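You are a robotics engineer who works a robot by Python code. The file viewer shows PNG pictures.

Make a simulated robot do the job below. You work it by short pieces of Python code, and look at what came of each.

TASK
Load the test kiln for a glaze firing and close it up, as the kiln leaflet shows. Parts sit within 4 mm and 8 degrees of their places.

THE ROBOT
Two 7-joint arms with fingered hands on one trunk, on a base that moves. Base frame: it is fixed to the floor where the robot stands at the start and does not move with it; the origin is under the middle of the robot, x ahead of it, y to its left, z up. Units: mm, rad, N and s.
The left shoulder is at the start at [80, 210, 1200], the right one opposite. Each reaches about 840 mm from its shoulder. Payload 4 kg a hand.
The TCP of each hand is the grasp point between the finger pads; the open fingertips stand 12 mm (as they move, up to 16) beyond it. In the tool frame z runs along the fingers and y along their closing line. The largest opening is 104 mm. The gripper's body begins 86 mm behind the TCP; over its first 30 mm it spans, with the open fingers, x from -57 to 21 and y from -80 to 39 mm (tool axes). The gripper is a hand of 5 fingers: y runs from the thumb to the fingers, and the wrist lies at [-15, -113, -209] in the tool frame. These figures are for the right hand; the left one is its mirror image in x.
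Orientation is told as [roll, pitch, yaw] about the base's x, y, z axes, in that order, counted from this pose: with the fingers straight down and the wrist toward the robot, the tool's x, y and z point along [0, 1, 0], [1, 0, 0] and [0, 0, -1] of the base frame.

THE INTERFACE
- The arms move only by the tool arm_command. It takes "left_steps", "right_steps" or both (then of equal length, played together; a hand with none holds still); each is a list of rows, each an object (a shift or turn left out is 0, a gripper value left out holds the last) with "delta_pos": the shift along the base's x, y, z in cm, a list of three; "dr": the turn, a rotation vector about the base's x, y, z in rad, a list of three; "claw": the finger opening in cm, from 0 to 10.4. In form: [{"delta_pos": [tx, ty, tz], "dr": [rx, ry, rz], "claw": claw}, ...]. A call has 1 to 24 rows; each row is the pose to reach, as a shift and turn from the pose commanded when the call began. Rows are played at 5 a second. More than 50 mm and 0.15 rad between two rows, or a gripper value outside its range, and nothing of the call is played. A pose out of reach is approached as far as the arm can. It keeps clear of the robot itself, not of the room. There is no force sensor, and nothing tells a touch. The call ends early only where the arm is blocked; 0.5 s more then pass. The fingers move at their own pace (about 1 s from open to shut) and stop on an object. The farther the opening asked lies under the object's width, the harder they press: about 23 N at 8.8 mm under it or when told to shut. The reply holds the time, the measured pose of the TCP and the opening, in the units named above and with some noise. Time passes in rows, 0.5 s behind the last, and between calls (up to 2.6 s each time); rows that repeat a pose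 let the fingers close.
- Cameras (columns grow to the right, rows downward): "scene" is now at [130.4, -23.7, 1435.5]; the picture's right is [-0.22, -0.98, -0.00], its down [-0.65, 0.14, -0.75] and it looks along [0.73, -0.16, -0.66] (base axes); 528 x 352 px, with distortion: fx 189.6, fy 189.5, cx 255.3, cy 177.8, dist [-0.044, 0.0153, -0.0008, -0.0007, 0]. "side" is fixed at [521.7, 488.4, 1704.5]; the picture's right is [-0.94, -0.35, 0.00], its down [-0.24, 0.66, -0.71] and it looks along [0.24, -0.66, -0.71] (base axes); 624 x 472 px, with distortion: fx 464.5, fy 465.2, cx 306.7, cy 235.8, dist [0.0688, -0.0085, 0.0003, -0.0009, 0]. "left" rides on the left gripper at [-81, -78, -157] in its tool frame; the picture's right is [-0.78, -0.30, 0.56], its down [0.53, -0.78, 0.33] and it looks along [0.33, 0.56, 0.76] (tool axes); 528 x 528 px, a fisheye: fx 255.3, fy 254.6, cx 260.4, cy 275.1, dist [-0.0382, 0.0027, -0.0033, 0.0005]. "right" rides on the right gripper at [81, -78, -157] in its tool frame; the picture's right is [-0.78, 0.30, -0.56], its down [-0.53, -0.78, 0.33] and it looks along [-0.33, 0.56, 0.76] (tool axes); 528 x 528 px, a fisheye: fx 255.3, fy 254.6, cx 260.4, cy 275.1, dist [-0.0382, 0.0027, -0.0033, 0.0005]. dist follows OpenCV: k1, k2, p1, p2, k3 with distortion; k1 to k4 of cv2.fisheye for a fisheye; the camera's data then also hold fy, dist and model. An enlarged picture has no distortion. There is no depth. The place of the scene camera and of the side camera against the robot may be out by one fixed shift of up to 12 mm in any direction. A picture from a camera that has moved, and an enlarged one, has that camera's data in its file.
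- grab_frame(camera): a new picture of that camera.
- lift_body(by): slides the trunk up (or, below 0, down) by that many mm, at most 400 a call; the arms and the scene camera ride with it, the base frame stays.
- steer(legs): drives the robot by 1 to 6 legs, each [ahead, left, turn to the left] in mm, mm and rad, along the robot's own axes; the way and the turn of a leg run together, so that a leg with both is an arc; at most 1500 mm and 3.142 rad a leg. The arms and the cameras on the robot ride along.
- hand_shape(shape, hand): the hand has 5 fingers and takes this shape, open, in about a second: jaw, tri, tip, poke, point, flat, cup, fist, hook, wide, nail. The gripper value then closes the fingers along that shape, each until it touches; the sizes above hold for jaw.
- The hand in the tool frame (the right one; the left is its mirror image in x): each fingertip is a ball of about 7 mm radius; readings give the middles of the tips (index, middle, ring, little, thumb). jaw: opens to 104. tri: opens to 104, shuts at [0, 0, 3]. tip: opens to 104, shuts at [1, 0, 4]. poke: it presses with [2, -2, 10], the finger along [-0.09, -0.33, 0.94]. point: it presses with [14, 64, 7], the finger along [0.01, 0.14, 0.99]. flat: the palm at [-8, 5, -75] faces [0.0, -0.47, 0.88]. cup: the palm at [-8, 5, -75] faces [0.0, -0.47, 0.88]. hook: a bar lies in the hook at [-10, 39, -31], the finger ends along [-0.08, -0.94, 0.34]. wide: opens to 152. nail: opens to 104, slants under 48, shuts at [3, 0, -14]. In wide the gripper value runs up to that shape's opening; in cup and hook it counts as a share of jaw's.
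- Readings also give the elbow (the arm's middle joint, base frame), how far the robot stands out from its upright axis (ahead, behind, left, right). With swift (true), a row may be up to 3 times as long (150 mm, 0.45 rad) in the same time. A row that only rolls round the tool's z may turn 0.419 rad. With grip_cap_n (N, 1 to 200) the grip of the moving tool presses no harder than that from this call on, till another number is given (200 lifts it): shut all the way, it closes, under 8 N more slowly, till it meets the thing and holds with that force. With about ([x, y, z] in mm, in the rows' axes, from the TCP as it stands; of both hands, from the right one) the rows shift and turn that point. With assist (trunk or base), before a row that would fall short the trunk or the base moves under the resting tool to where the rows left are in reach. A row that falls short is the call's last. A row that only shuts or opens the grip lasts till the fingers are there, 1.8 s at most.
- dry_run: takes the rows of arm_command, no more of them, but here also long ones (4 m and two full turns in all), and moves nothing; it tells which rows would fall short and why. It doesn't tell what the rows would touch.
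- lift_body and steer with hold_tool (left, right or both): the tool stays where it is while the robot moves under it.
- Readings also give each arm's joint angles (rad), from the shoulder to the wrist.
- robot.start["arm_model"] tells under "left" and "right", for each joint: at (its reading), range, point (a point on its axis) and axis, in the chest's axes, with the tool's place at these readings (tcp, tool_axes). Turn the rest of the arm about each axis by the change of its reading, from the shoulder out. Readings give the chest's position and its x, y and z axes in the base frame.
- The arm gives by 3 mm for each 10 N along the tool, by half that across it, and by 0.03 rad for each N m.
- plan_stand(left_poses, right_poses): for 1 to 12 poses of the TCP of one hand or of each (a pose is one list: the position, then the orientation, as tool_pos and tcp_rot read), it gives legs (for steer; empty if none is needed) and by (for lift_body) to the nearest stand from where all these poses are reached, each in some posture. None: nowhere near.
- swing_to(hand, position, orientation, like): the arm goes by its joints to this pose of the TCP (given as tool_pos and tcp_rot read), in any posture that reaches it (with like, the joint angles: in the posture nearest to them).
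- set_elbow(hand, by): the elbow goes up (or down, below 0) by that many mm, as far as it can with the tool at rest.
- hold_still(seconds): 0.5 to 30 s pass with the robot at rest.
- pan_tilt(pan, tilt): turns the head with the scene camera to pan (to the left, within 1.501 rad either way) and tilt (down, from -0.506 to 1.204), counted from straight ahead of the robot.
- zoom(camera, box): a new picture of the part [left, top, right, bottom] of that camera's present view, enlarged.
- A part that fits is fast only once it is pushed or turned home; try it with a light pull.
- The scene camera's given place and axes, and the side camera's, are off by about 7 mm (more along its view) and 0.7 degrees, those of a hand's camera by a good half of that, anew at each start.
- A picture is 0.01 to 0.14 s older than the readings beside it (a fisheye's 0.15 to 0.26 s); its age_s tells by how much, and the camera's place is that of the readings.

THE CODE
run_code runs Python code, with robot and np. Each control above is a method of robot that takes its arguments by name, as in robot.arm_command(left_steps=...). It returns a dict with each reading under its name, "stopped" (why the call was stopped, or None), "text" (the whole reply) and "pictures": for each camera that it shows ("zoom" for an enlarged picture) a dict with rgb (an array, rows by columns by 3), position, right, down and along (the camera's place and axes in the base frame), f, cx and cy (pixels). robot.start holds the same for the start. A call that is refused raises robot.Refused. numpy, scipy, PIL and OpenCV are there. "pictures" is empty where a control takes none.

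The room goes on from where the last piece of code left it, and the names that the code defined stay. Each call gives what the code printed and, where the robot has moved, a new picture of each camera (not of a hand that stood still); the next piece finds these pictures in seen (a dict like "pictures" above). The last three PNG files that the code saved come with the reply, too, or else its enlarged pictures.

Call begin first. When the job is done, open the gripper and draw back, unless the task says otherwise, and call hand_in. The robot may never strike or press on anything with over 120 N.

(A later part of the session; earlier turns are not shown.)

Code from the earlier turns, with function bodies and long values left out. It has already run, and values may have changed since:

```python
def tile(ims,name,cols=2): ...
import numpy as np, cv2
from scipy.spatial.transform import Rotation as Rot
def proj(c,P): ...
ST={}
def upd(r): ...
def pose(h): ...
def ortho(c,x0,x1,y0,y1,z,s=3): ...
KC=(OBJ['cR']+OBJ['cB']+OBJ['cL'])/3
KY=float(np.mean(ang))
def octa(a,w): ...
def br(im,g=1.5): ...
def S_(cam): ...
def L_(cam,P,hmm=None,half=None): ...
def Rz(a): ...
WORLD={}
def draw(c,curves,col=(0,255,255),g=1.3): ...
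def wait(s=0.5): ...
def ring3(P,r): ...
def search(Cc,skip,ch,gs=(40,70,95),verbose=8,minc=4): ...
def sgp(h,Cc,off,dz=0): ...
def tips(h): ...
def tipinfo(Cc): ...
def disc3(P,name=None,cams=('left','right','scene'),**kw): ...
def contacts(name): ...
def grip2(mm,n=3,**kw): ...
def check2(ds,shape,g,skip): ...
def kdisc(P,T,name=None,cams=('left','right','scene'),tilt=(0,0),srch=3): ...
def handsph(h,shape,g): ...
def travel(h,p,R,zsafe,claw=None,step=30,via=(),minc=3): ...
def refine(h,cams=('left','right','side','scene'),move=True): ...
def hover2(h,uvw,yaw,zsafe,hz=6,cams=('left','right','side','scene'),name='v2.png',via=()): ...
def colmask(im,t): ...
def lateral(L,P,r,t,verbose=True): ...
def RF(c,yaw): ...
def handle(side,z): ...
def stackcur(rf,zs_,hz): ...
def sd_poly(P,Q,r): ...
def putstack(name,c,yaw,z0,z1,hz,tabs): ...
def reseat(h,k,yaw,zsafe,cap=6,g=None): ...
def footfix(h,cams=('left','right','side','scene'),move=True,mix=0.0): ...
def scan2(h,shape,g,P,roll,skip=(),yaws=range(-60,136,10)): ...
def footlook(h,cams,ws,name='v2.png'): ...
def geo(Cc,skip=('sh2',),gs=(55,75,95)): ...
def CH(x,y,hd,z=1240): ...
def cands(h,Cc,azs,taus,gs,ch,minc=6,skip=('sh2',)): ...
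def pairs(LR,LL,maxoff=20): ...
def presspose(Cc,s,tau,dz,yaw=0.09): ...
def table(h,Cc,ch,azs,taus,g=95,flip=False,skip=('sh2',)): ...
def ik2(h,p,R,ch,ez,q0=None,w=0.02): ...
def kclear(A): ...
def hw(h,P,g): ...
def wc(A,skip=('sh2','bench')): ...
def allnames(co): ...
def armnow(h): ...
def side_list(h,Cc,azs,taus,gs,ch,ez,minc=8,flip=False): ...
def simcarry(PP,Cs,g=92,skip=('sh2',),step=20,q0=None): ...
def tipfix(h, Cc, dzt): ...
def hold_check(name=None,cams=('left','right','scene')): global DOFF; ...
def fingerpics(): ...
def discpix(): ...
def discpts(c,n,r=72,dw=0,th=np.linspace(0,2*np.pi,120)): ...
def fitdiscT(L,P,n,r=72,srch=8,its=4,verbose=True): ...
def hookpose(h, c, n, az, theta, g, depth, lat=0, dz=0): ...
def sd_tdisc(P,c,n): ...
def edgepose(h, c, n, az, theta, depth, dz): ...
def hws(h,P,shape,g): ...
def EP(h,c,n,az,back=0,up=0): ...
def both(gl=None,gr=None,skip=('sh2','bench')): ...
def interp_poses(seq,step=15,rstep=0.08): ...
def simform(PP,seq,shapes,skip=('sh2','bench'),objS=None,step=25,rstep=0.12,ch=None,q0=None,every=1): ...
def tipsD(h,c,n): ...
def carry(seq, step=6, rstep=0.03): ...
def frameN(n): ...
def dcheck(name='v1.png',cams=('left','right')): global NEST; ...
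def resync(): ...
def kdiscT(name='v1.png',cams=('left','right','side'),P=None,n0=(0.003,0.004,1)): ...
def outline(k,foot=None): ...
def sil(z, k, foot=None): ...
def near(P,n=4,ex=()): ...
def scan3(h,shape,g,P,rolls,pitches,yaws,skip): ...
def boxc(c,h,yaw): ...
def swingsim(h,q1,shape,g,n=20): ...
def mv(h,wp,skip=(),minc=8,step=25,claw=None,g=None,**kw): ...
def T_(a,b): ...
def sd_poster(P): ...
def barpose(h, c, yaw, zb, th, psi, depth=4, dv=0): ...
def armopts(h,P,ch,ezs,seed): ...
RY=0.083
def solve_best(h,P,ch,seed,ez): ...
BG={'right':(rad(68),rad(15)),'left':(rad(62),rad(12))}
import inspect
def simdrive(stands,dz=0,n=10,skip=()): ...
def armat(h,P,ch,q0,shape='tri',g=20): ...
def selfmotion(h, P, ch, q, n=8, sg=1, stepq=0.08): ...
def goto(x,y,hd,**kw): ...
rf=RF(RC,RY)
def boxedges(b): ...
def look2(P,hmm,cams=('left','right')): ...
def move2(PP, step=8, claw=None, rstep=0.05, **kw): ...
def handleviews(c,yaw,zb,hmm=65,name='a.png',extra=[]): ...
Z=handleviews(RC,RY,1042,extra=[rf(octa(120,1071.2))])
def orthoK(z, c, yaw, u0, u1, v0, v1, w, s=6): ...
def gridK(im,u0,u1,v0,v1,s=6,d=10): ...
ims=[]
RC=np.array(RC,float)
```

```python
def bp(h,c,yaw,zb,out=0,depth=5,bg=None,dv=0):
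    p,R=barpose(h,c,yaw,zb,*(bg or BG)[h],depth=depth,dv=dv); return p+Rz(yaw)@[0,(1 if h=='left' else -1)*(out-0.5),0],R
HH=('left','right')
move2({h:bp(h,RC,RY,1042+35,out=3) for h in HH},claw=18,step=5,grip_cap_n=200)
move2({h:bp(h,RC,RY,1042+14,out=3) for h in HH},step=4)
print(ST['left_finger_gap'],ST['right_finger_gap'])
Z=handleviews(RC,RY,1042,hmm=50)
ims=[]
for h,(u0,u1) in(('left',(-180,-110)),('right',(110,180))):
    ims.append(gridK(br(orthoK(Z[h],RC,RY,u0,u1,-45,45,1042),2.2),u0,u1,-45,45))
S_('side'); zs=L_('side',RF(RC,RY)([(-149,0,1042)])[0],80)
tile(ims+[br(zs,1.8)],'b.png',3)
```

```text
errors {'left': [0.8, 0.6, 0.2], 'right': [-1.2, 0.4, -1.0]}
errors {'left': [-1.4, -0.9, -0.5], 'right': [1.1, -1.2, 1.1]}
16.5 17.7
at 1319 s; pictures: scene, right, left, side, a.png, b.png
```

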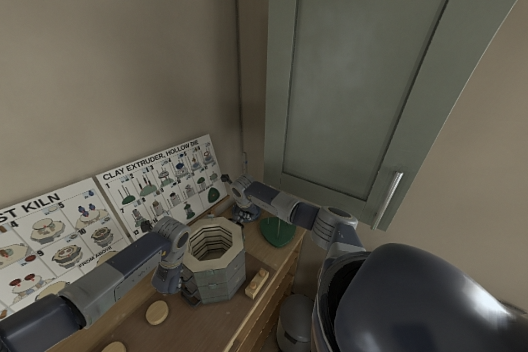

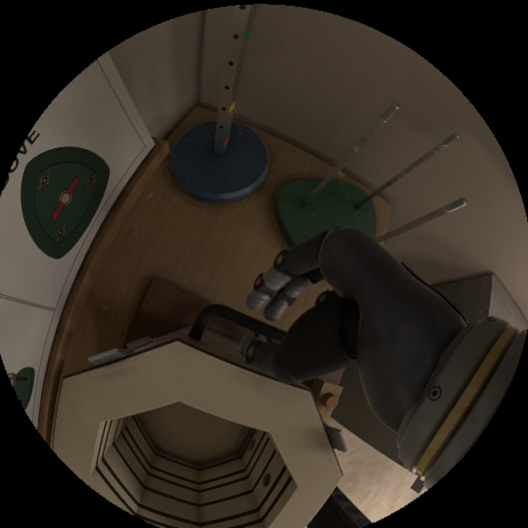

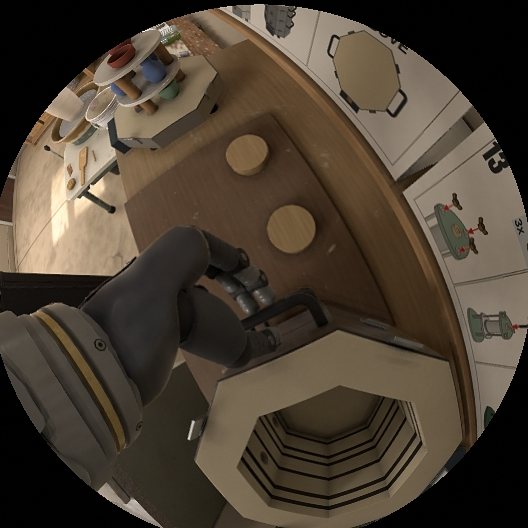

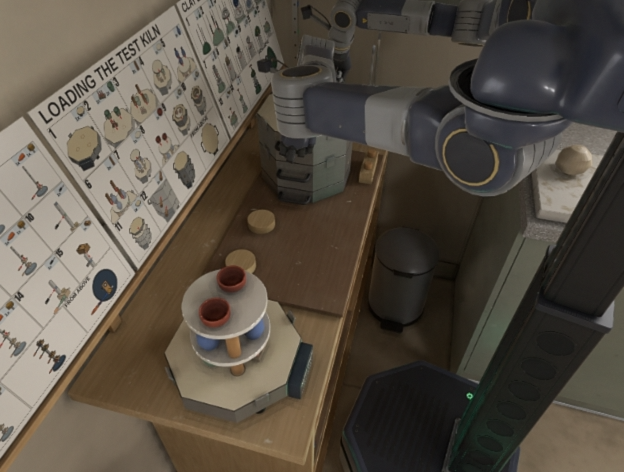

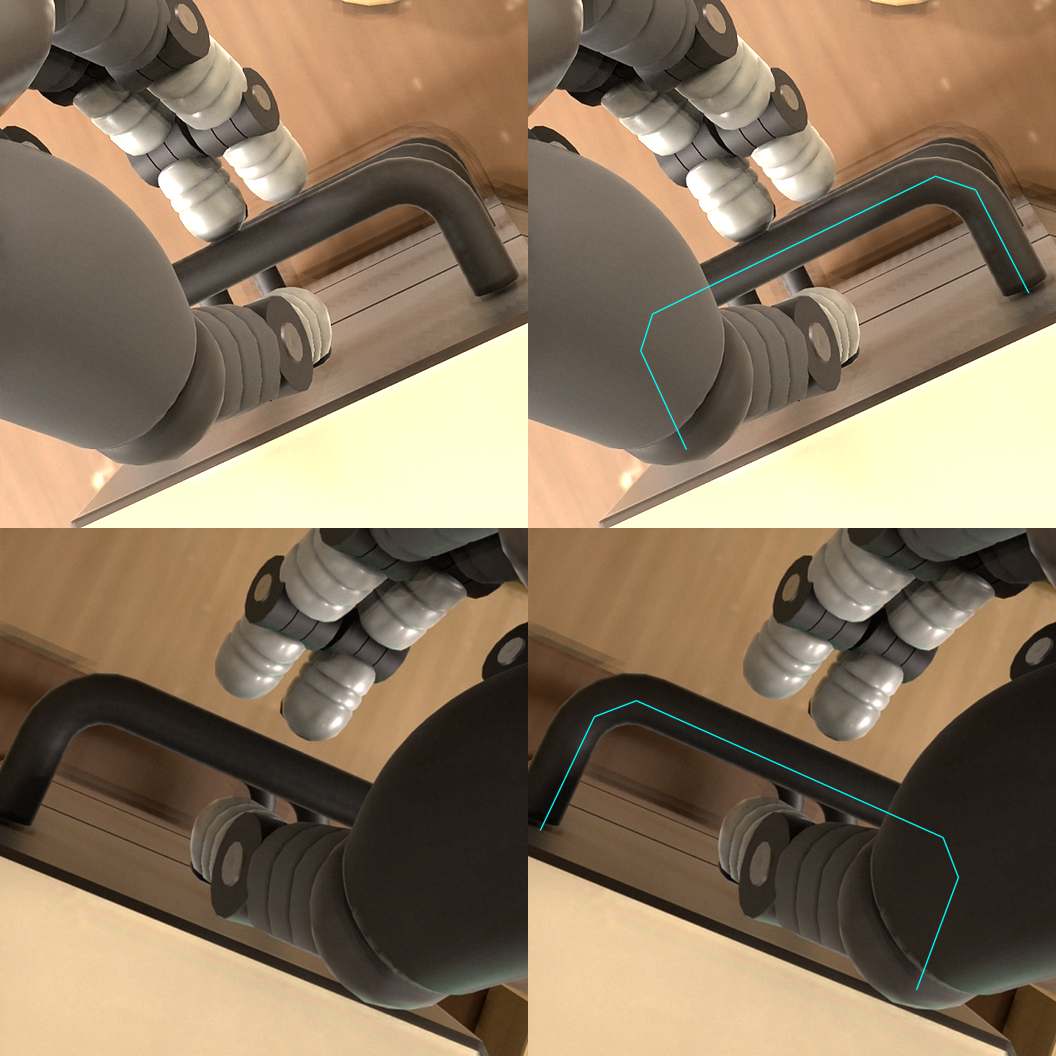

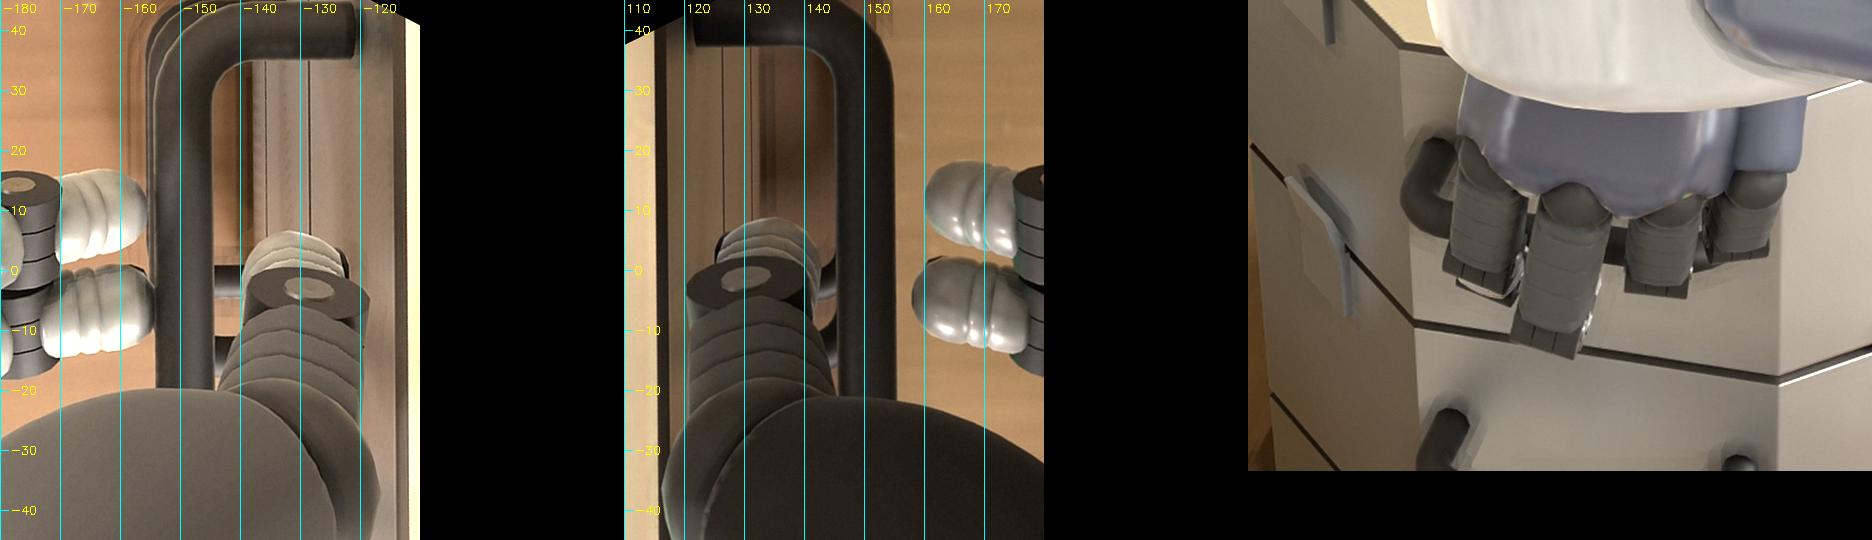

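```python
move2({h:bp(h,RC,RY,1042,out=0.5) for h in HH},step=4)
pre={h:pose(h) for h in HH}
grip2(0,n=4); wait()
for h in HH: print(h,ST[h+'_finger_gap'],(pose(h)[0]-pre[h][0]).round(1),np.array(ST[h+'_fingertips'])[[0,1,4]].tolist())
Z=handleviews(RC,RY,1042,hmm=50)
S_('side'); zs=L_('side',RF(RC,RY)([(-149,0,1042)])[0],80)
S_('scene'); zc=L_('scene',RF(RC,RY)([(-149,0,1042)])[0],80)
rf=RF(RC,RY); cur=stackcur(rf,[900.7,986,1071.2],[957,1042])
tile([draw(zs,cur,g=1.8),draw(zc,cur,g=1.8)],'b.png',2)
```

```text
errors {'left': [0.8, -0.9, -0.1], 'right': [-0.7, 0.2, 0.5]}
left 0.0 [-0.5 -1.4 -4. ] [[-8.2, 5.4, 4.1], [8.6, 1.2, 1.3], [-0.4, -4.6, 2.0]]
right 0.0 [-0.8  3.4 -4.9] [[12.6, 2.9, 3.7], [-10.5, -3.0, 0.0], [0.7, -5.7, 1.8]]
at 1323 s; pictures: scene, right, left, side, a.png, b.png
```

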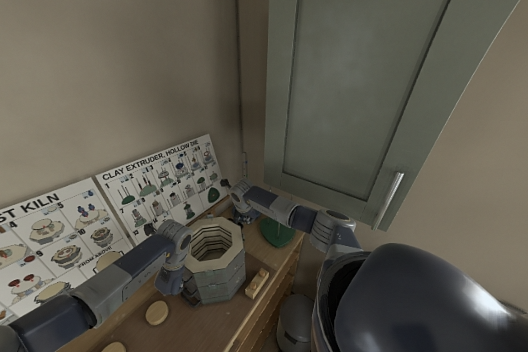

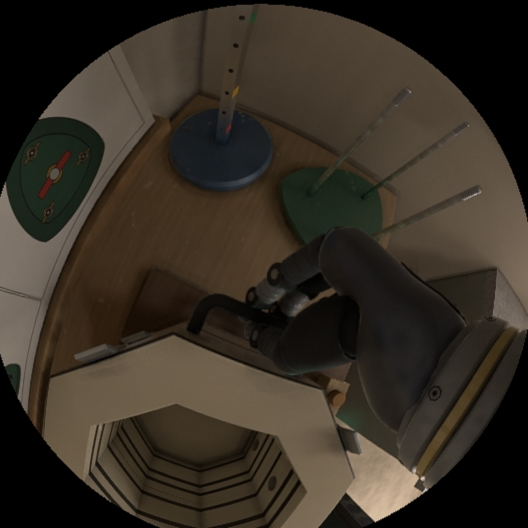

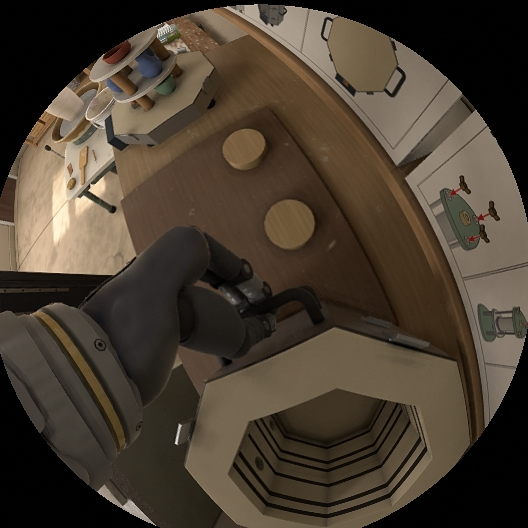

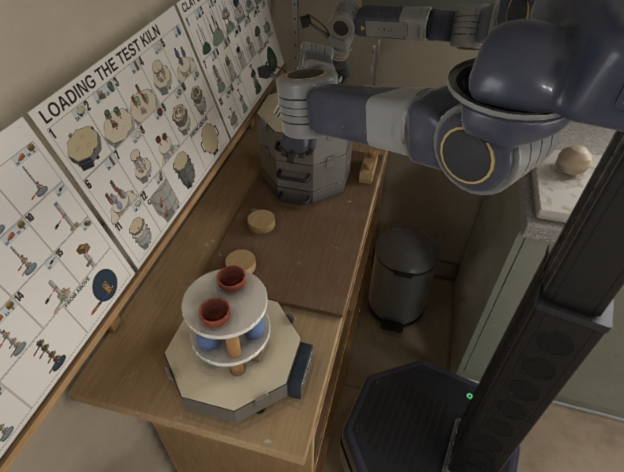

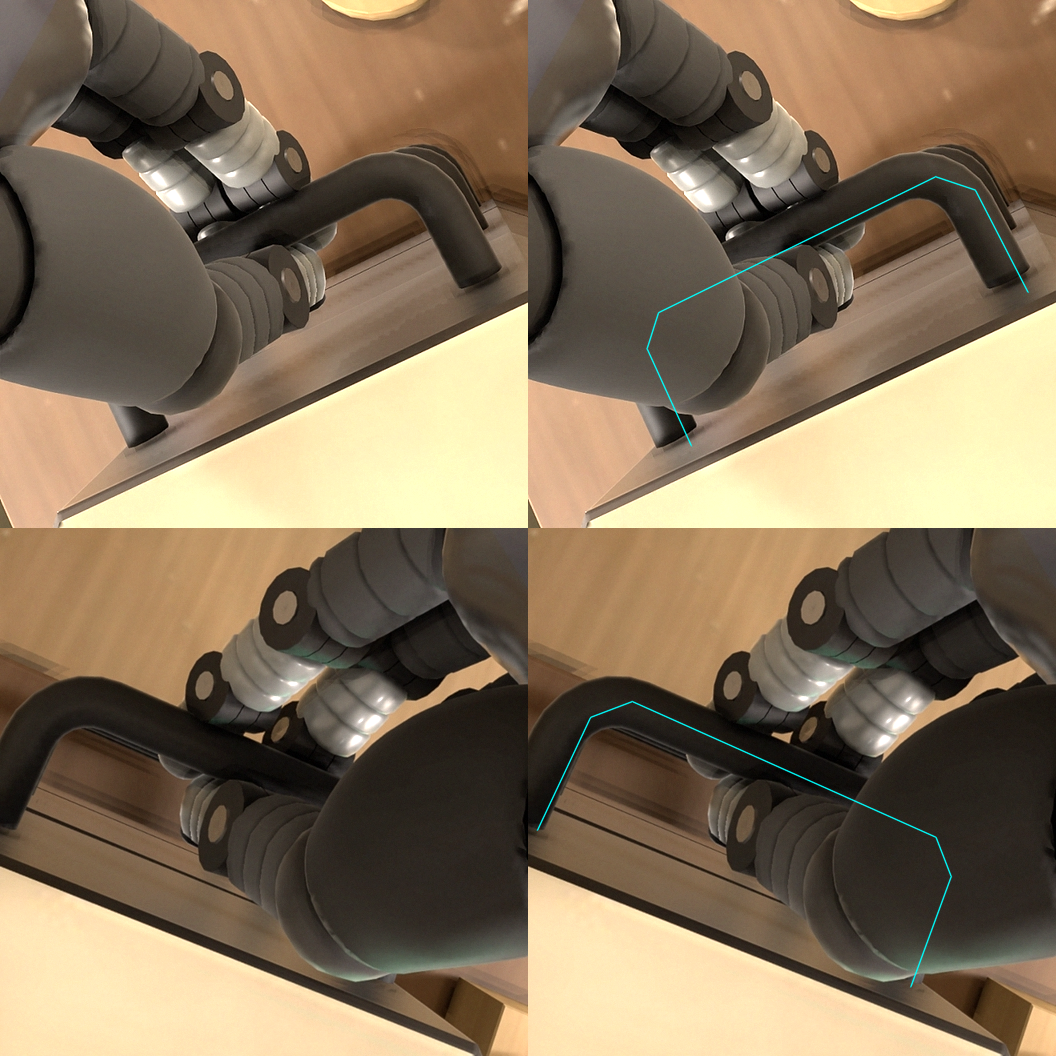

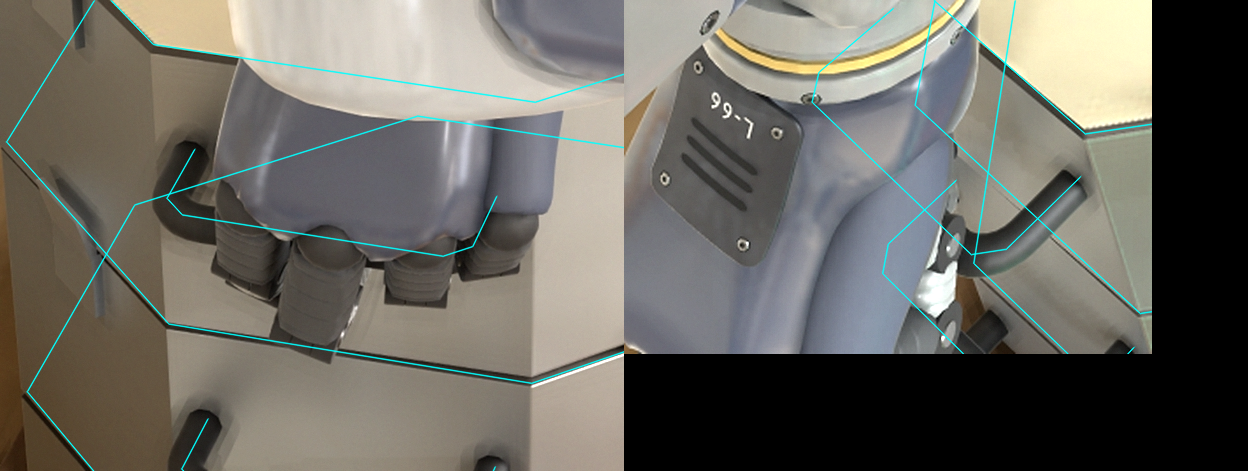

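```python
from scipy.optimize import least_squares
from scipy.ndimage import map_coordinates, gaussian_filter
def octpts(a,w,n=9,frac=0.36,sgn=1):
    # points on an octagon's edges in the ring's frame (x back, y left, z up); normal points from the bright face outward
    P=[];N=[];T=[]
    for i in range(8):
        t=i*np.pi/4; Nn=np.array([np.cos(t),np.sin(t),0]); Tt=np.array([-Nn[1],Nn[0],0])
        for s_ in np.linspace(-frac*a,frac*a,n): P.append(a*Nn+s_*Tt+[0,0,w]); N.append(sgn*Nn); T.append(Tt)
    return np.array(P),np.array(N),np.array(T)
def cat3(*a): return tuple(np.vstack([x[i] for x in a]) for i in range(3))
def findedges(c,P,N,T,srch=3.0,pol=1,thr=4):
    # for each model point the edge found in the picture: returns image point, image normal, ok
    g=c.get('_g')
    if g is None: g=c['_g']=gaussian_filter(c['rgb'].astype(float).mean(2),0.7)
    uv=proj(c,P); t=proj(c,P+T)-uv; t/=np.linalg.norm(t,axis=1)[:,None]; n=np.c_[-t[:,1],t[:,0]]; sg=np.sign(((proj(c,P+N)-uv)*n).sum(1)); n*=sg[:,None]
    pxmm=np.linalg.norm(proj(c,P+T)-uv,axis=1); H,W=g.shape; out=np.zeros((len(P),2)); ok=np.zeros(len(P),bool)
    front=(P-c['position'])@c['along']>20
    for i in range(len(P)):
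        r=max(2.0,srch*pxmm[i]); s=np.arange(-r-0.5,r+0.51,0.25)
        if not(front[i] and r+3<uv[i,0]<W-r-3 and r+3<uv[i,1]<H-r-3): continue
        if c.get('model')=='fisheye' and np.hypot(uv[i,0]-c['cx'],uv[i,1]-c['cy'])>255-r: continue
        pr=np.mean([map_coordinates(g,[uv[i,1]+s*n[i,1]+k*t[i,1],uv[i,0]+s*n[i,0]+k*t[i,0]],order=1) for k in(-2,-1,0,1,2)],0)
        d=-(pr[4:]-pr[:-4]); d=d*pol if pol else abs(d); j=d.argmax()
        if 0<j<len(d)-1 and d[j]>thr:
            dj=0.5*(d[j-1]-d[j+1])/(d[j-1]-2*d[j]+d[j+1]-1e-9); out[i]=uv[i]+n[i]*(s[j+2]+0.25*dj); ok[i]=True
    return out,n,ok,pxmm
def fitpose(V,M,c0,Ra,srch=(5,3,1.5),free=(0,1,2,3,4,5),pol=1,prior=(0,0,0,0,0,0),verbose=False):
    c0=np.array(c0,float); x=np.zeros(6); free=list(free)
    def ap(x,A,pt=True): return A@(Rot.from_rotvec(x[3:]/100).as_matrix()@Ra).T+((c0+x[:3]) if pt else 0)
    for sr in srch:
        obs=[findedges(c,ap(x,M[0]),ap(x,M[1],0),ap(x,M[2],0),sr,pol) for c in V]
        def res(y):
            x2=x.copy(); x2[free]=y; P=ap(x2,M[0])
            return np.concatenate([((proj(c,P[ok])-o[ok])*n[ok]).sum(1)/pm[ok] for c,(o,n,ok,pm) in zip(V,obs) if ok.any()]+[x2*np.array(prior)])
        s=least_squares(res,x[free],loss='cauchy',f_scale=0.3); x[free]=s.x
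    Rn=Rot.from_rotvec(x[3:]/100).as_matrix()@Ra; r=abs(s.fun[:-6])
    return c0+x[:3],Rn,(int((r<0.6).sum()),len(r),round(float(np.median(r)),2))
def say(c,R,q=''):
    n=R[:,2]; return f"c {np.round(c,1).tolist()} tilt(x,y) {np.degrees(n[0]):.2f},{np.degrees(n[1]):.2f} yaw {np.arctan2(R[1,0],R[0,0]):.4f} {q}"
VV={cam:S_(cam) for cam in('left','right','scene')}
print({k:v for k,v in VV['left'].items() if k!='rgb'})
for ai in(78,79,80,81):
  MR=cat3(octpts(118,0),octpts(ai,0,sgn=-1))
  for cam,c in VV.items(): print(ai,cam,say(*fitpose([c],MR,[RC[0],RC[1],1071.2],Rz(RY))))
```

```text
{'position': array([ 927.5, -392.6, 1227.3]), 'right': array([ 0.9, -0.4, -0.2]), 'down': array([-0.4, -0.9, -0. ]), 'along': array([-0.2,  0.1, -1. ]), 'f': 255.3, 'cx': 260.4, 'cy': 275.1, 'fy': 254.6, 'dist': array([-0.,  0., -0.,  0.]), 'model': 'fisheye', 'age_s': 0.234, 'cam': 'left', 'st': {'stopped': None, 't': 1323.0, 'left_tool_pos': [881.9, -404.2, 1033.3], 'left_tcp_rot': [-0.199, 0.485, 1.658], 'left_finger_gap': 0.0, 'left_shape': 'tri', 'left_fingertips': [[-8.2, 5.4, 4.1], [8.6, 1.2, 1.3], [24.2, -4.7, -64.8], [37.2, -5.3, -70.5], [-0.4, -4.6, 2.0]], 'left_joint angles': [-0.384, 1.335, -1.635, 0.677, -1.873, 1.464, -0.141], 'left_elbow': [732.6, -132.9, 1336.6], 'right_tool_pos': [904.8, -692.0, 1032.9], 'right_tcp_rot': [0.252, 0.393, -1.495], 'right_finger_gap': 0.0, 'right_shape': 'tri', 'right_fingertips': [[12.6, 2.9, 3.7], [-10.5, -3.0, 0.0], [-25.5, -5.7, -64.1], [-37.7, -4.9, -70.9], [0.7, -5.7, 1.8]], 'right_joint angles': [0.951, 1.15, -1.412, 1.059, -2.269, 1.267, -1.499], 'right_elbow': [532.0, -675.3, 1276.9], 'trunk travel left (down, up)': [-777.0, 63.0], 'robot x, y, heading': [363.3, -209.2, -0.117], 'stands out': [622.0, 270.0, 291.0, 517.0], 'chest position':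 [369.9, -211.1, 1401.5], 'chest axes': [[0.9928, -0.1199, -0.0045], [0.1199, 0.9928, 0.0025], [0.0042, -0.003, 1.0]], 'head pan, tilt': [-0.749, 0.552], 'arm_model': {'left': {'at': [-0.87773, 1.30987, 0.4934, 1.67307, -0.9334, -2.01428, -0.22602], 'range': [[-1.8675, 1.8675], [-1.15192, 2.16421], [-2.56563, 2.56563], [0.03491, 2.56563], [-2.86234, 2.86234], [-2.00713, 2.00713], [-3.00197, 3.00197]], 'point': [[76.9, 212.1, 69.9], [77.0, 212.0, -0.1], [132.7, 145.0, -23.0], [252.3, -13.7, -93.7], [281.4, 20.5, -6.5], [371.5, 62.2, 171.7], [413.8, 62.0, 116.0]], 'axis': [[-0.0025, 0.0016, 1.0], [-0.7692, -0.639, -0.0008], [-0.618, 0.7436, 0.2553], [-0.6005, -0.656, 0.4572], [-0.4417, -0.2044, -0.8735], [0.1783, -0.9743, 0.1379], [-0.6047, 0.002, 0.7965]], 'slides': [False, False, False, False, False, False, False], 'tcp': [485.7, 46.6, -37.1], 'tool_axes': [[0.0003, 1.0, -0.0024], [1.0, -0.0003, 0.0036], [0.0036, -0.0024, -1.0]]}, 'right': {'at': [1.02276, 1.14092, -0.44611, 1.76837, 0.9238, -2.01446, 0.06458], 'range': [[-1.8675, 1.8675], [-1.15192, 2.16421], [-2.56563, 2.56563], [0.03491, 2.56563], [-2.86234, 2.86234], [-2.00713, 2.00713], [-3.00197, 3.00197]], 'point': [[76.9, -207.9, 70.6], [77.0, -208.0, 0.6], [119.8, -277.9, -36.7], [208.2, -439.1, -140.1], [240.6, -417.8, -50.1], [334.1, -405.7, 130.9], [376.4, -405.8, 75.1]], 'axis': [[0.0025, -0.0016, -1.0], [-0.8536, -0.521, -0.0012], [0.4746, -0.7766, -0.4144], [-0.6773, -0.6228, 0.3915], [0.458, 0.0594, 0.887], [0.0511, -0.9979, 0.0405], [0.605, -0.0013, -0.7962]], 'slides': [False, False, False, False, False, False, False], 'tcp': [448.4, -391.0, -77.9], 'tool_axes': [[0.0004, 1.0, -0.0014], [1.0, -0.0003, 0.004], [0.004, -0.0014, -1.0]]}}, "left joints allow a turn about the tool's z of": [1.745, -3.665], 'taken':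 '', "right joints allow a turn about the tool's z of": [0.873, -1.047], 'right hand out of reach, approached as far as the arm can': 'row 1 (row 1: joint 3, 5 at its end (1 is at the shoulder); short by 8.0 mm and 0.087 rad)'}, 'fixed': True}
78 left c [891.5, -545.2, 1072.2] tilt(x,y) -0.06,0.96 yaw 0.0967 (50, 74, 0.22)
78 right c [894.2, -550.2, 1071.6] tilt(x,y) 0.44,-0.04 yaw 0.0975 (35, 55, 0.09)
78 scene c [898.8, -549.6, 1064.1] tilt(x,y) 1.41,2.30 yaw 0.0895 (46, 130, 1.32)
79 left c [891.2, -545.6, 1069.9] tilt(x,y) 1.15,0.80 yaw 0.0960 (65, 85, 0.14)
79 right c [895.1, -549.3, 1074.4] tilt(x,y) -0.25,-1.83 yaw 0.0944 (53, 66, 0.23)
79 scene c [896.8, -546.9, 1070.9] tilt(x,y) -0.25,0.68 yaw 0.0988 (54, 123, 0.73)
80 left c [891.9, -545.3, 1071.8] tilt(x,y) 0.23,-0.18 yaw 0.0957 (82, 83, 0.11)
80 right c [895.5, -548.7, 1073.6] tilt(x,y) -0.24,-0.56 yaw 0.0932 (61, 66, 0.12)
80 scene c [896.9, -547.0, 1071.5] tilt(x,y) -0.05,0.42 yaw 0.0966 (62, 116, 0.5)
81 left c [892.7, -545.9, 1071.1] tilt(x,y) 0.87,-1.25 yaw 0.0949 (54, 75, 0.13)
81 right c [895.9, -548.6, 1077.2] tilt(x,y) -1.28,-1.38 yaw 0.0916 (39, 59, 0.17)
81 scene c [899.1, -548.2, 1069.3] tilt(x,y) -0.08,0.45 yaw 0.0976 (56, 108, 0.55)
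at 1323 s; pictures: none, as the robot has not moved
```

```python
MR=cat3(octpts(118,0),octpts(80,0,sgn=-1))
RY=0.095
def ringS(lo=-56,hi=29):
    S=[]
    for z in np.linspace(lo+3,hi-3,4):
        for a in(117,83):
            o=octa(a,z)
            for i in range(8):
                for f in np.linspace(0,1,8,endpoint=False): S.append(np.r_[o[i]*(1-f)+o[i+1]*f,3])
    return np.array(S)
OS=ringS()
print(WORLD['poster'],WORLD['ledge'])
cR0=np.array([893.7,-547,1042.]); dY=Rz(KY-RY); I3=np.eye(3)
fr=Rz(RY)@[-1,0,0]
def route(c0,zk,zc=1165,R1=dY):
    a=c0+[0,0,25]; b=a+fr*60; b2=np.r_[b[:2]+[-10,100],max(b[2]+30,0)]; 
    return [(c0,I3),(a,I3),(b,I3),(b2,I3),(np.array([810,-250,zc]),R1),(np.array([KC[0],KC[1],zc]),R1),(np.array([KC[0],KC[1],zk]),R1)]
sk=[k for k in WORLD if k.startswith('st_')]+['bench']
q=simform(pre,route(cR0,976),{h:('tri',2) for h in HH},skip=sk,objS=OS@Rz(RY).T.dot(np.eye(3)).T[:3,:3].T if False else np.c_[OS[:,:3]@Rz(RY).T,OS[:,3]],step=30)
```

```text
(<function sd_poster at 0x7f0a58cda480>,) (<function sd_box at 0x7f0a58cd8ea0>, array([1080.3,   89.9, 1059. ]), array([100., 900.,  15.]), 0.083)
[ 894. -547. 1042.] l dq0.00 q4 0.67 q6 1.47 mg0.54(j6) (82.7, 'poster') e0 | r dq0.00 q4 1.05 q6 1.26 mg0.60(j5) (31.5, 'cab') e0 141 (6.1, 'poster')
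[ 894. -547. 1067.] l dq0.05 q4 0.71 q6 1.51 mg0.49(j6) (89.1, 'poster') e0 | r dq0.05 q4 1.09 q6 1.31 mg0.62(j5) (31.5, 'cab') e0 141 (5.7, 'poster')
[ 864. -550. 1067.] l dq0.13 q4 0.84 q6 1.54 mg0.47(j6) (118.1, 'poster') e0 | r dq0.13 q4 1.22 q6 1.34 mg0.61(j5) (26.2, 'cabh') e0 141 (34.7, 'poster')
[ 834. -553. 1067.] l dq0.10 q4 0.94 q6 1.56 mg0.44(j6) (147.1, 'poster') e0 | r dq0.12 q4 1.33 q6 1.36 mg0.59(j5) (10.0, 'cabh') e0 141 (63.7, 'poster')
[ 831. -528. 1074.] l dq0.14 q4 1.08 q6 1.58 mg0.42(j6) (149.4, 'poster') e0 | r dq0.08 q4 1.42 q6 1.41 mg0.58(j5) (10.7, 'cabh') e0 141 (66.0, 'poster')
[ 829. -503. 1082.] l dq0.12 q4 1.21 q6 1.61 mg0.40(j6) (151.7, 'poster') e0 | r dq0.08 q4 1.49 q6 1.46 mg0.55(j6) (12.3, 'cabh') e0 141 (68.3, 'poster')
[ 826. -478. 1090.] l dq0.11 q4 1.32 q6 1.62 mg0.38(j6) (154.0, 'poster') e0 | r dq0.07 q4 1.56 q6 1.51 mg0.50(j6) (15.1, 'cabh') e0 141 (64.0, 'poster')
[ 824. -453. 1097.] l dq0.10 q4 1.42 q6 1.64 mg0.37(j6) (156.3, 'poster') e0 | r dq0.07 q4 1.62 q6 1.56 mg0.45(j6) (19.4, 'cabh') e0 141 (66.3, 'poster')
[ 822. -427. 1106.] l dq0.10 q4 1.52 q6 1.65 mg0.35(j6) (157.9, 'poster') e0 | r dq0.07 q4 1.68 q6 1.61 mg0.40(j6) (26.1, 'cabh') e0 141 (68.2, 'poster')
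[ 820. -402. 1114.] l dq0.09 q4 1.61 q6 1.67 mg0.34(j6) (159.4, 'poster') e0 | r dq0.07 q4 1.73 q6 1.66 mg0.34(j6) (35.6, 'cabh') e0 141 (63.4, 'poster')
[ 819. -377. 1122.] l dq0.09 q4 1.69 q6 1.68 mg0.33(j6) (161.0, 'poster') e0 | r dq0.07 q4 1.77 q6 1.72 mg0.29(j6) (48.0, 'cabh') e0 141 (65.3, 'poster')
[ 817. -351. 1131.] l dq0.09 q4 1.76 q6 1.69 mg0.32(j6) (162.5, 'poster') e0 | r dq0.08 q4 1.80 q6 1.77 mg0.23(j6) (57.1, 'cab') e0 141 (67.2, 'poster')
[ 815. -326. 1140.] l dq0.09 q4 1.83 q6 1.69 mg0.31(j6) (155.3, 'b2') e0 | r dq0.08 q4 1.82 q6 1.83 mg0.18(j6) (63.7, 'cab') e0 141 (69.0, 'poster')
[ 813. -301. 1148.] l dq0.09 q4 1.89 q6 1.70 mg0.31(j6) (137.4, 'b2') e0 | r dq0.08 q4 1.83 q6 1.88 mg0.13(j6) (72.3, 'cab') e0 141 (70.9, 'poster')
[ 812. -275. 1156.] l dq0.10 q4 1.95 q6 1.70 mg0.30(j6) (122.5, 'b2') e0 | r dq0.08 q4 1.84 q6 1.93 mg0.08(j6) (83.2, 'cab') e0 141 (72.8, 'poster')
[ 810. -250. 1165.] l dq0.10 q4 1.99 q6 1.71 mg0.30(j6) (111.7, 'b2') e0 | r dq0.09 q4 1.84 q6 1.97 mg0.04(j6) (96.4, 'cab') e0 141 (74.5, 'poster')
[ 810. -221. 1165.] l dq0.11 q4 2.03 q6 1.69 mg0.32(j6) (95.1, 'b2') e0 | r dq0.10 q4 1.81 q6 1.99 mg0.01(j6) (114.5, 'cab') e0 141 (71.8, 'poster')
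[ 811. -191. 1165.] l dq0.11 q4 2.05 q6 1.66 mg0.34(j6) (79.5, 'b2') e0 | r dq0.10 q4 1.78 q6 2.01 mg0.00(j6) (134.1, 'cab') e0 141 (69.1, 'poster')
[ 811. -162. 1165.] l dq0.11 q4 2.06 q6 1.64 mg0.37(j6) (70.2, 'b2') e0 | r dq0.10 q4 1.73 q6 2.01 mg0.00(j6) (154.2, 'cab') e0 141 (60.7, 'b2')
[ 812. -133. 1165.] l dq0.11 q4 2.06 q6 1.61 mg0.40(j6) (64.9, 'b2') e0 | r dq0.10 q4 1.68 q6 2.01 mg0.00(j6) (174.1, 'poster') e0 141 (38.3, 'b2')
[ 812. -104. 1165.] l dq0.11 q4 2.05 q6 1.58 mg0.43(j6) (64.6, 'b2') e0 | r dq0.10 q4 1.61 q6 2.01 mg0.00(j6) (171.3, 'poster') e0 141 (29.1, 'b2')
[ 812.  -74. 1165.] l dq0.11 q4 2.03 q6 1.55 mg0.46(j6) (66.1, 'b1') e0 | r dq0.10 q4 1.54 q6 2.00 mg0.00(j6) (168.6, 'poster') e0 141 (29.1, 'b2')
[ 813.  -45. 1165.] l dq0.11 q4 1.99 q6 1.52 mg0.41(j1) (64.8, 'b1') e0 | r dq0.10 q4 1.46 q6 1.99 mg0.01(j6) (165.8, 'poster') e0 141 (29.1, 'b2')
[ 813.  -16. 1165.] l dq0.11 q4 1.95 q6 1.50 mg0.34(j1) (64.9, 'b1') e0 | r dq0.10 q4 1.37 q6 1.98 mg0.03(j6) (163.1, 'poster') e0 141 (29.3, 'b1')
[ 814.   14. 1165.] l dq0.11 q4 1.89 q6 1.47 mg0.28(j1) (70.8, 'b1') e0 | r dq0.10 q4 1.27 q6 1.96 mg0.05(j6) (151.6, 'b2') e0 141 (29.3, 'b1')
[ 814.   43. 1165.] l dq0.11 q4 1.83 q6 1.45 mg0.24(j1) (85.6, 'b1') e0 | r dq0.11 q4 1.16 q6 1.94 mg0.07(j6) (127.3, 'b2') e0 141 (29.3, 'b1')
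[ 814.   72. 1165.] l dq0.10 q4 1.76 q6 1.43 mg0.21(j1) (102.7, 'b1') e0 | r dq0.13 q4 1.03 q6 1.91 mg0.10(j6) (105.5, 'b2') e0 141 (35.6, 'b1')
[ 814.   72. 1138.] l dq0.06 q4 1.75 q6 1.38 mg0.21(j1) (84.3, 'b1') e0 | r dq0.05 q4 1.02 q6 1.86 mg0.15(j6) (87.8, 'b2') e0 141 (18.7, 'b1')
[ 814.   72. 1111.] l dq0.06 q4 1.74 q6 1.33 mg0.21(j1) (71.0, 'b1') e0 | r dq0.05 q4 1.01 q6 1.81 mg0.20(j6) (75.2, 'b2') e0 141 (8.1, 'sh2')
[ 814.   72. 1084.] l dq0.06 q4 1.71 q6 1.29 mg0.22(j1) (60.1, 'sh2') e0 | r dq0.05 q4 0.98 q6 1.76 mg0.25(j6) (63.8, 'sh2') e0 141 (8.0, 'sh2')
[ 814.   72. 1057.] l dq0.06 q4 1.68 q6 1.24 mg0.22(j1) (55.4, 'sh2') e0 | r dq0.06 q4 0.94 q6 1.70 mg0.31(j6) (58.3, 'sh2') e0 141 (8.0, 'sh2')
[ 814.   72. 1030.] l dq0.05 q4 1.64 q6 1.19 mg0.23(j1) (54.2, 'sh2') e0 | r dq0.06 q4 0.90 q6 1.64 mg0.37(j6) (56.2, 'sh2') e0 141 (7.2, 'sh1')
[ 814.   72. 1003.] l dq0.05 q4 1.59 q6 1.14 mg0.24(j1) (57.5, 'sh2') e0 | r dq0.06 q4 0.84 q6 1.58 mg0.43(j6) (56.7, 'sh2') e0 141 (7.2, 'sh1')
[814.  72. 976.] l dq0.06 q4 1.54 q6 1.09 mg0.25(j1) (44.5, 'kiln') e0 | r dq0.07 q4 0.77 q6 1.51 mg0.50(j6) (47.8, 'kiln') e0 141 (0.0, 'kiln')
at 1323 s; pictures: none, as the robot has not moved
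```

```python
FORM={'c':cR0.copy(),'R':np.eye(3),'P':{h:pre[h] for h in HH}}
def ringpose(c,R,M=MR,cams=('left','right','scene'),srch=(6,3,1.5),show=True):
    out={}
    for cam in cams:
        v=S_(cam); VV[cam]=v
        try: out[cam]=fitpose([v],M,c,R,srch=srch)
        except Exception as e: print(cam,'no fit',e); continue
        if show: print(cam,say(*out[cam]))
    return out
carry([(cR0+[0,0,10],I3)],step=2)
o=ringpose(cR0+[0,0,29.2+7],Rz(RY))
wait(4)
o=ringpose(cR0+[0,0,29.2+7],Rz(RY))
for h in HH: print(h,ST[h+'_finger_gap'],np.array(ST[h+'_fingertips'])[[0,1,4]].tolist())
S_('side'); zs=L_('side',RF(RC,RY)([(-100,0,1000)])[0],130)
zc=L_('scene',RF(RC,RY)([(0,-60,1000)])[0],200)
tile([br(zs,1.8),br(zc,1.6)],'b.png',2)
```

```text
at [ 893.7 -547.  1052. ] hand errors [[0.7, -2.1, -3.6], [0.9, 4.3, -6.0]] gaps 0.0 0.0
left c [894.3, -547.2, 1080.3] tilt(x,y) 0.79,0.59 yaw 0.1010 (81, 81, 0.12)
right c [896.0, -548.8, 1082.6] tilt(x,y) 0.36,-0.15 yaw 0.1008 (60, 67, 0.11)
scene c [896.3, -547.5, 1079.5] tilt(x,y) -1.36,0.45 yaw 0.0986 (61, 119, 0.57)
left c [892.6, -547.5, 1080.3] tilt(x,y) -2.04,0.10 yaw 0.0973 (83, 83, 0.13)
right c [892.8, -547.8, 1077.5] tilt(x,y) 0.25,0.62 yaw 0.0985 (48, 54, 0.16)
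scene c [897.3, -546.6, 1081.5] tilt(x,y) 3.72,0.52 yaw 0.1000 (70, 115, 0.44)
left 0.0 [[-6.9, 5.5, 4.3], [8.0, 0.0, 0.7], [0.2, -6.3, 1.2]]
right 0.0 [[4.2, 4.0, 3.6], [-8.9, -4.4, 1.1], [0.4, -4.8, 1.6]]
at 1329 s; pictures: scene, right, left, side, b.png
```

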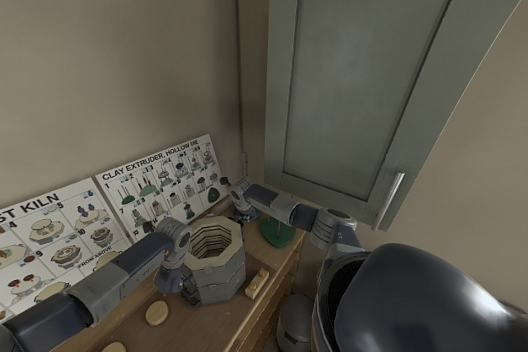

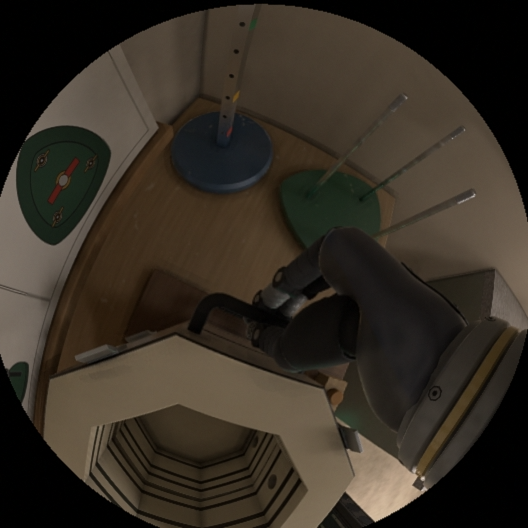

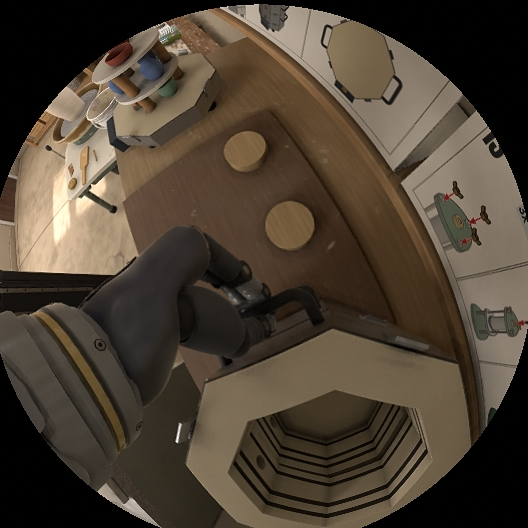

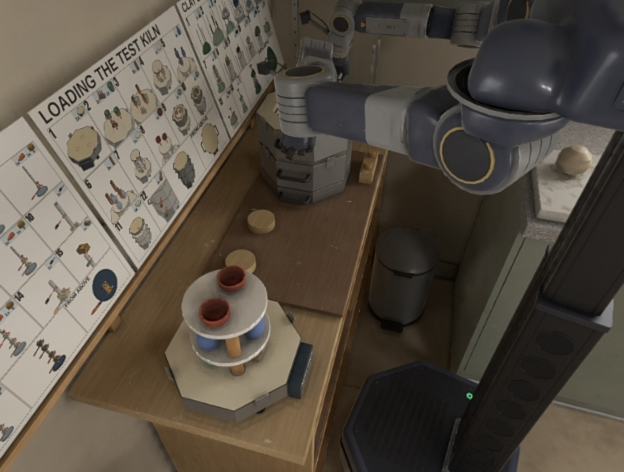

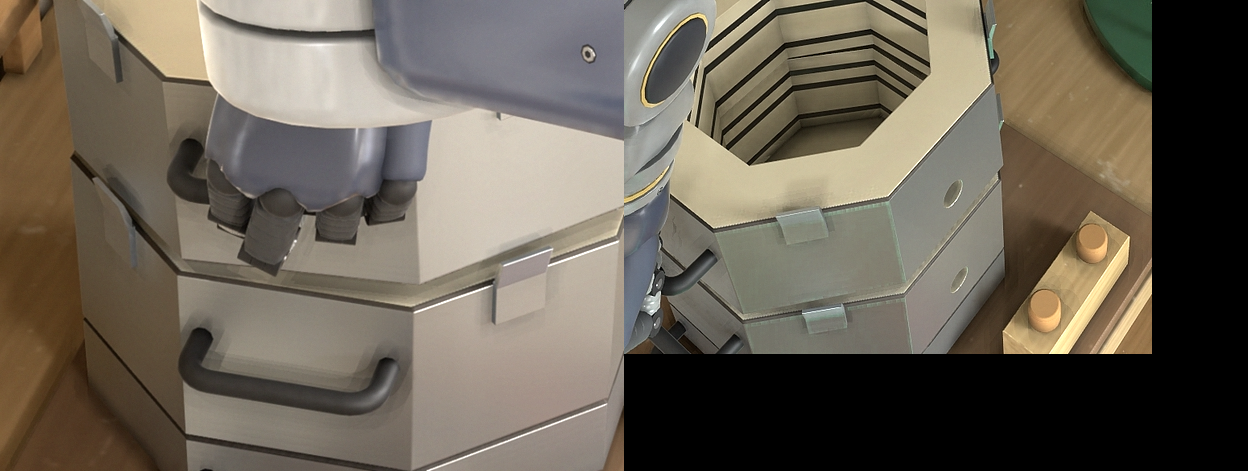

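```python
def watch(n,c,R,M=MR,cams=('left','right','scene'),dt=0.5):
    for i in range(n):
        wait(dt); o=ringpose(c,R,M,cams=cams,show=False,srch=(8,4,1.5))
        print(ST['t'],' | '.join(f"{k[0]} {np.degrees(v[1][0,2]):5.2f} {np.degrees(v[1][1,2]):5.2f} z{v[0][2]:.1f} a{VV[k]['age_s']:.2f}" for k,v in o.items()),[np.array(ST[h+'_fingertips'])[[0,1,4],:2].round().astype(int).tolist() for h in HH])
watch(10,cR0+[0,0,29.2+7],Rz(RY))
```

```text
1329.3 l -2.60  0.08 z1078.4 a0.23 | r -3.83 -0.68 z1083.1 a0.24 | s -0.80  0.72 z1080.1 a0.04 [[[-7, 6], [8, 0], [0, -6]], [[12, 4], [-9, -4], [1, -4]]]
1329.8 l -2.29  0.12 z1078.5 a0.24 | r -1.00  0.43 z1078.2 a0.22 | s  1.89  0.75 z1079.1 a0.02 [[[-7, 6], [8, 0], [0, -6]], [[8, 4], [-10, -4], [2, -4]]]
1330.3 l -1.56  0.19 z1080.8 a0.22 | r -0.14  0.65 z1078.0 a0.23 | s  0.33  0.57 z1079.8 a0.03 [[[-7, 6], [8, 0], [0, -6]], [[8, 4], [-10, -4], [2, -4]]]
1330.8 l -0.83  0.37 z1080.9 a0.23 | r  1.28  0.88 z1077.7 a0.21 | s -0.51  0.40 z1079.7 a0.04 [[[-7, 4], [8, 0], [0, -6]], [[8, 4], [-10, -4], [1, -4]]]
1331.3 l -0.52  0.22 z1080.8 a0.24 | r  1.41  0.95 z1077.7 a0.22 | s  0.93 -2.02 z1071.7 a0.02 [[[-7, 4], [8, 0], [0, -6]], [[8, 4], [-10, -4], [1, -4]]]
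1331.8 l -0.71  0.23 z1080.8 a0.22 | r  1.11  0.81 z1077.7 a0.23 | s  0.73 -1.87 z1071.3 a0.03 [[[-7, 4], [8, 0], [0, -6]], [[10, 4], [-10, -4], [1, -4]]]
1332.3 l -2.05  0.10 z1078.5 a0.23 | r -0.66  0.52 z1078.3 a0.21 | s  0.86 -1.96 z1072.0 a0.04 [[[-7, 4], [8, 0], [2, -6]], [[10, 4], [-10, -4], [1, -3]]]
1332.8 l -0.63  0.40 z1080.9 a0.25 | r  1.35  0.91 z1077.8 a0.23 | s  0.03 -1.82 z1074.8 a0.02 [[[-7, 4], [8, 0], [2, -6]], [[10, 4], [-10, -4], [1, -3]]]
1333.4 l -1.55  0.23 z1080.8 a0.23 | r  0.32  0.66 z1078.0 a0.24 | s  0.38 -1.88 z1071.5 a0.04 [[[-7, 4], [8, 0], [2, -6]], [[10, 4], [-10, -4], [1, -3]]]
1333.9 l -4.47 -0.02 z1080.9 a0.24 | r -4.82 -0.65 z1083.4 a0.22 | s  1.05 -1.89 z1072.0 a0.05 [[[-7, 4], [8, 0], [2, -6]], [[8, 5], [-10, -4], [1, -3]]]
at 1334 s; pictures: scene, side
```

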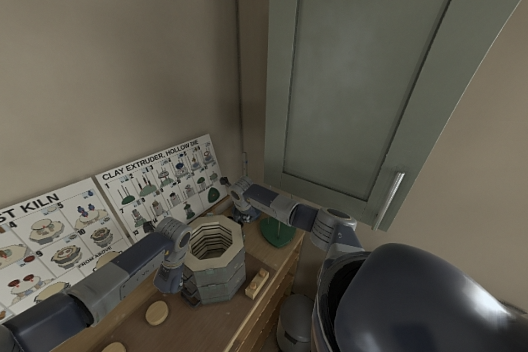

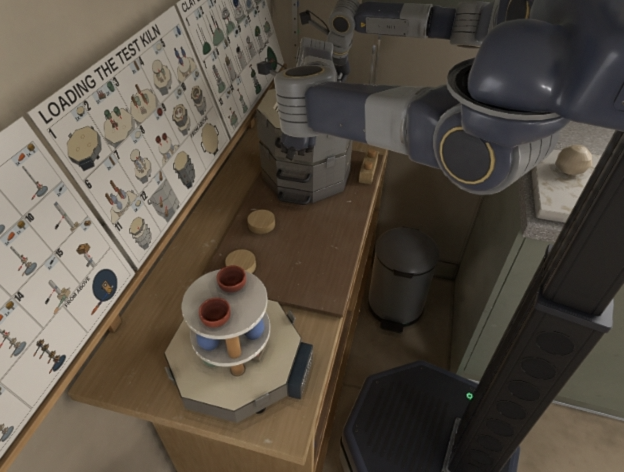

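```python
grip2(4,n=3)
print(ST['left_finger_gap'],ST['right_finger_gap'],[(pose(h)[0]-FORM['P'][h][0]).round(1) for h in HH])
watch(8,cR0+[0,0,29.2+7],Rz(RY),cams=('left','right'))
print(ST['left_fingertips'],ST['right_fingertips'])
Z=handleviews(RC,RY,1049,hmm=50)
```

```text
2.2 5.4 [array([ 0.2, -0.8, -1.9]), array([ 2.6,  1. , -3. ])]
1336.3 l  1.68 -0.81 z1076.9 a0.23 | r  1.55 -1.24 z1076.9 a0.24 [[[-7, 7], [7, 4], [1, -9]], [[8, 13], [-9, 8], [0, -10]]]
1336.8 l  1.73 -0.77 z1077.0 a0.24 | r  1.61 -1.15 z1077.0 a0.22 [[[-7, 7], [7, 4], [1, -9]], [[8, 13], [-8, 7], [0, -10]]]
1337.3 l  1.77 -0.89 z1076.9 a0.25 | r  1.58 -1.21 z1077.0 a0.23 [[[-7, 7], [7, 4], [0, -9]], [[8, 13], [-9, 8], [0, -10]]]
1337.8 l  1.70 -0.82 z1077.0 a0.23 | r  1.61 -1.20 z1077.0 a0.24 [[[-6, 6], [10, 4], [1, -9]], [[8, 13], [-9, 8], [0, -10]]]
1338.3 l  1.76 -0.99 z1076.9 a0.24 | r  1.54 -1.24 z1076.9 a0.22 [[[-7, 8], [10, 4], [1, -9]], [[8, 13], [-9, 8], [0, -10]]]
1338.8 l  1.67 -1.01 z1076.6 a0.22 | r  1.42 -1.19 z1076.6 a0.23 [[[-7, 8], [6, 4], [0, -8]], [[8, 13], [-9, 8], [0, -10]]]
1339.3 l  1.48 -0.80 z1076.8 a0.23 | r  1.43 -1.26 z1076.7 a0.21 [[[-7, 7], [12, 2], [1, -8]], [[8, 12], [-9, 8], [0, -10]]]
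1339.8 l  1.83 -1.04 z1077.2 a0.23 | r  1.60 -1.40 z1077.2 a0.24 [[[-7, 9], [10, 3], [0, -7]], [[8, 12], [-9, 8], [0, -10]]]
[[-7.4, 8.6, 3.7], [10.4, 2.8, 1.6], [24.5, -4.3, -64.5], [37.2, -5.3, -70.5], [0.1, -6.6, 2.7]] [[8.5, 12.3, 4.4], [-9.2, 7.7, 5.2], [-25.0, -5.3, -63.7], [-36.7, -6.5, -67.7], [-0.1, -9.7, 1.7]]
at 1340 s; pictures: scene, right, left, side, a.png
```

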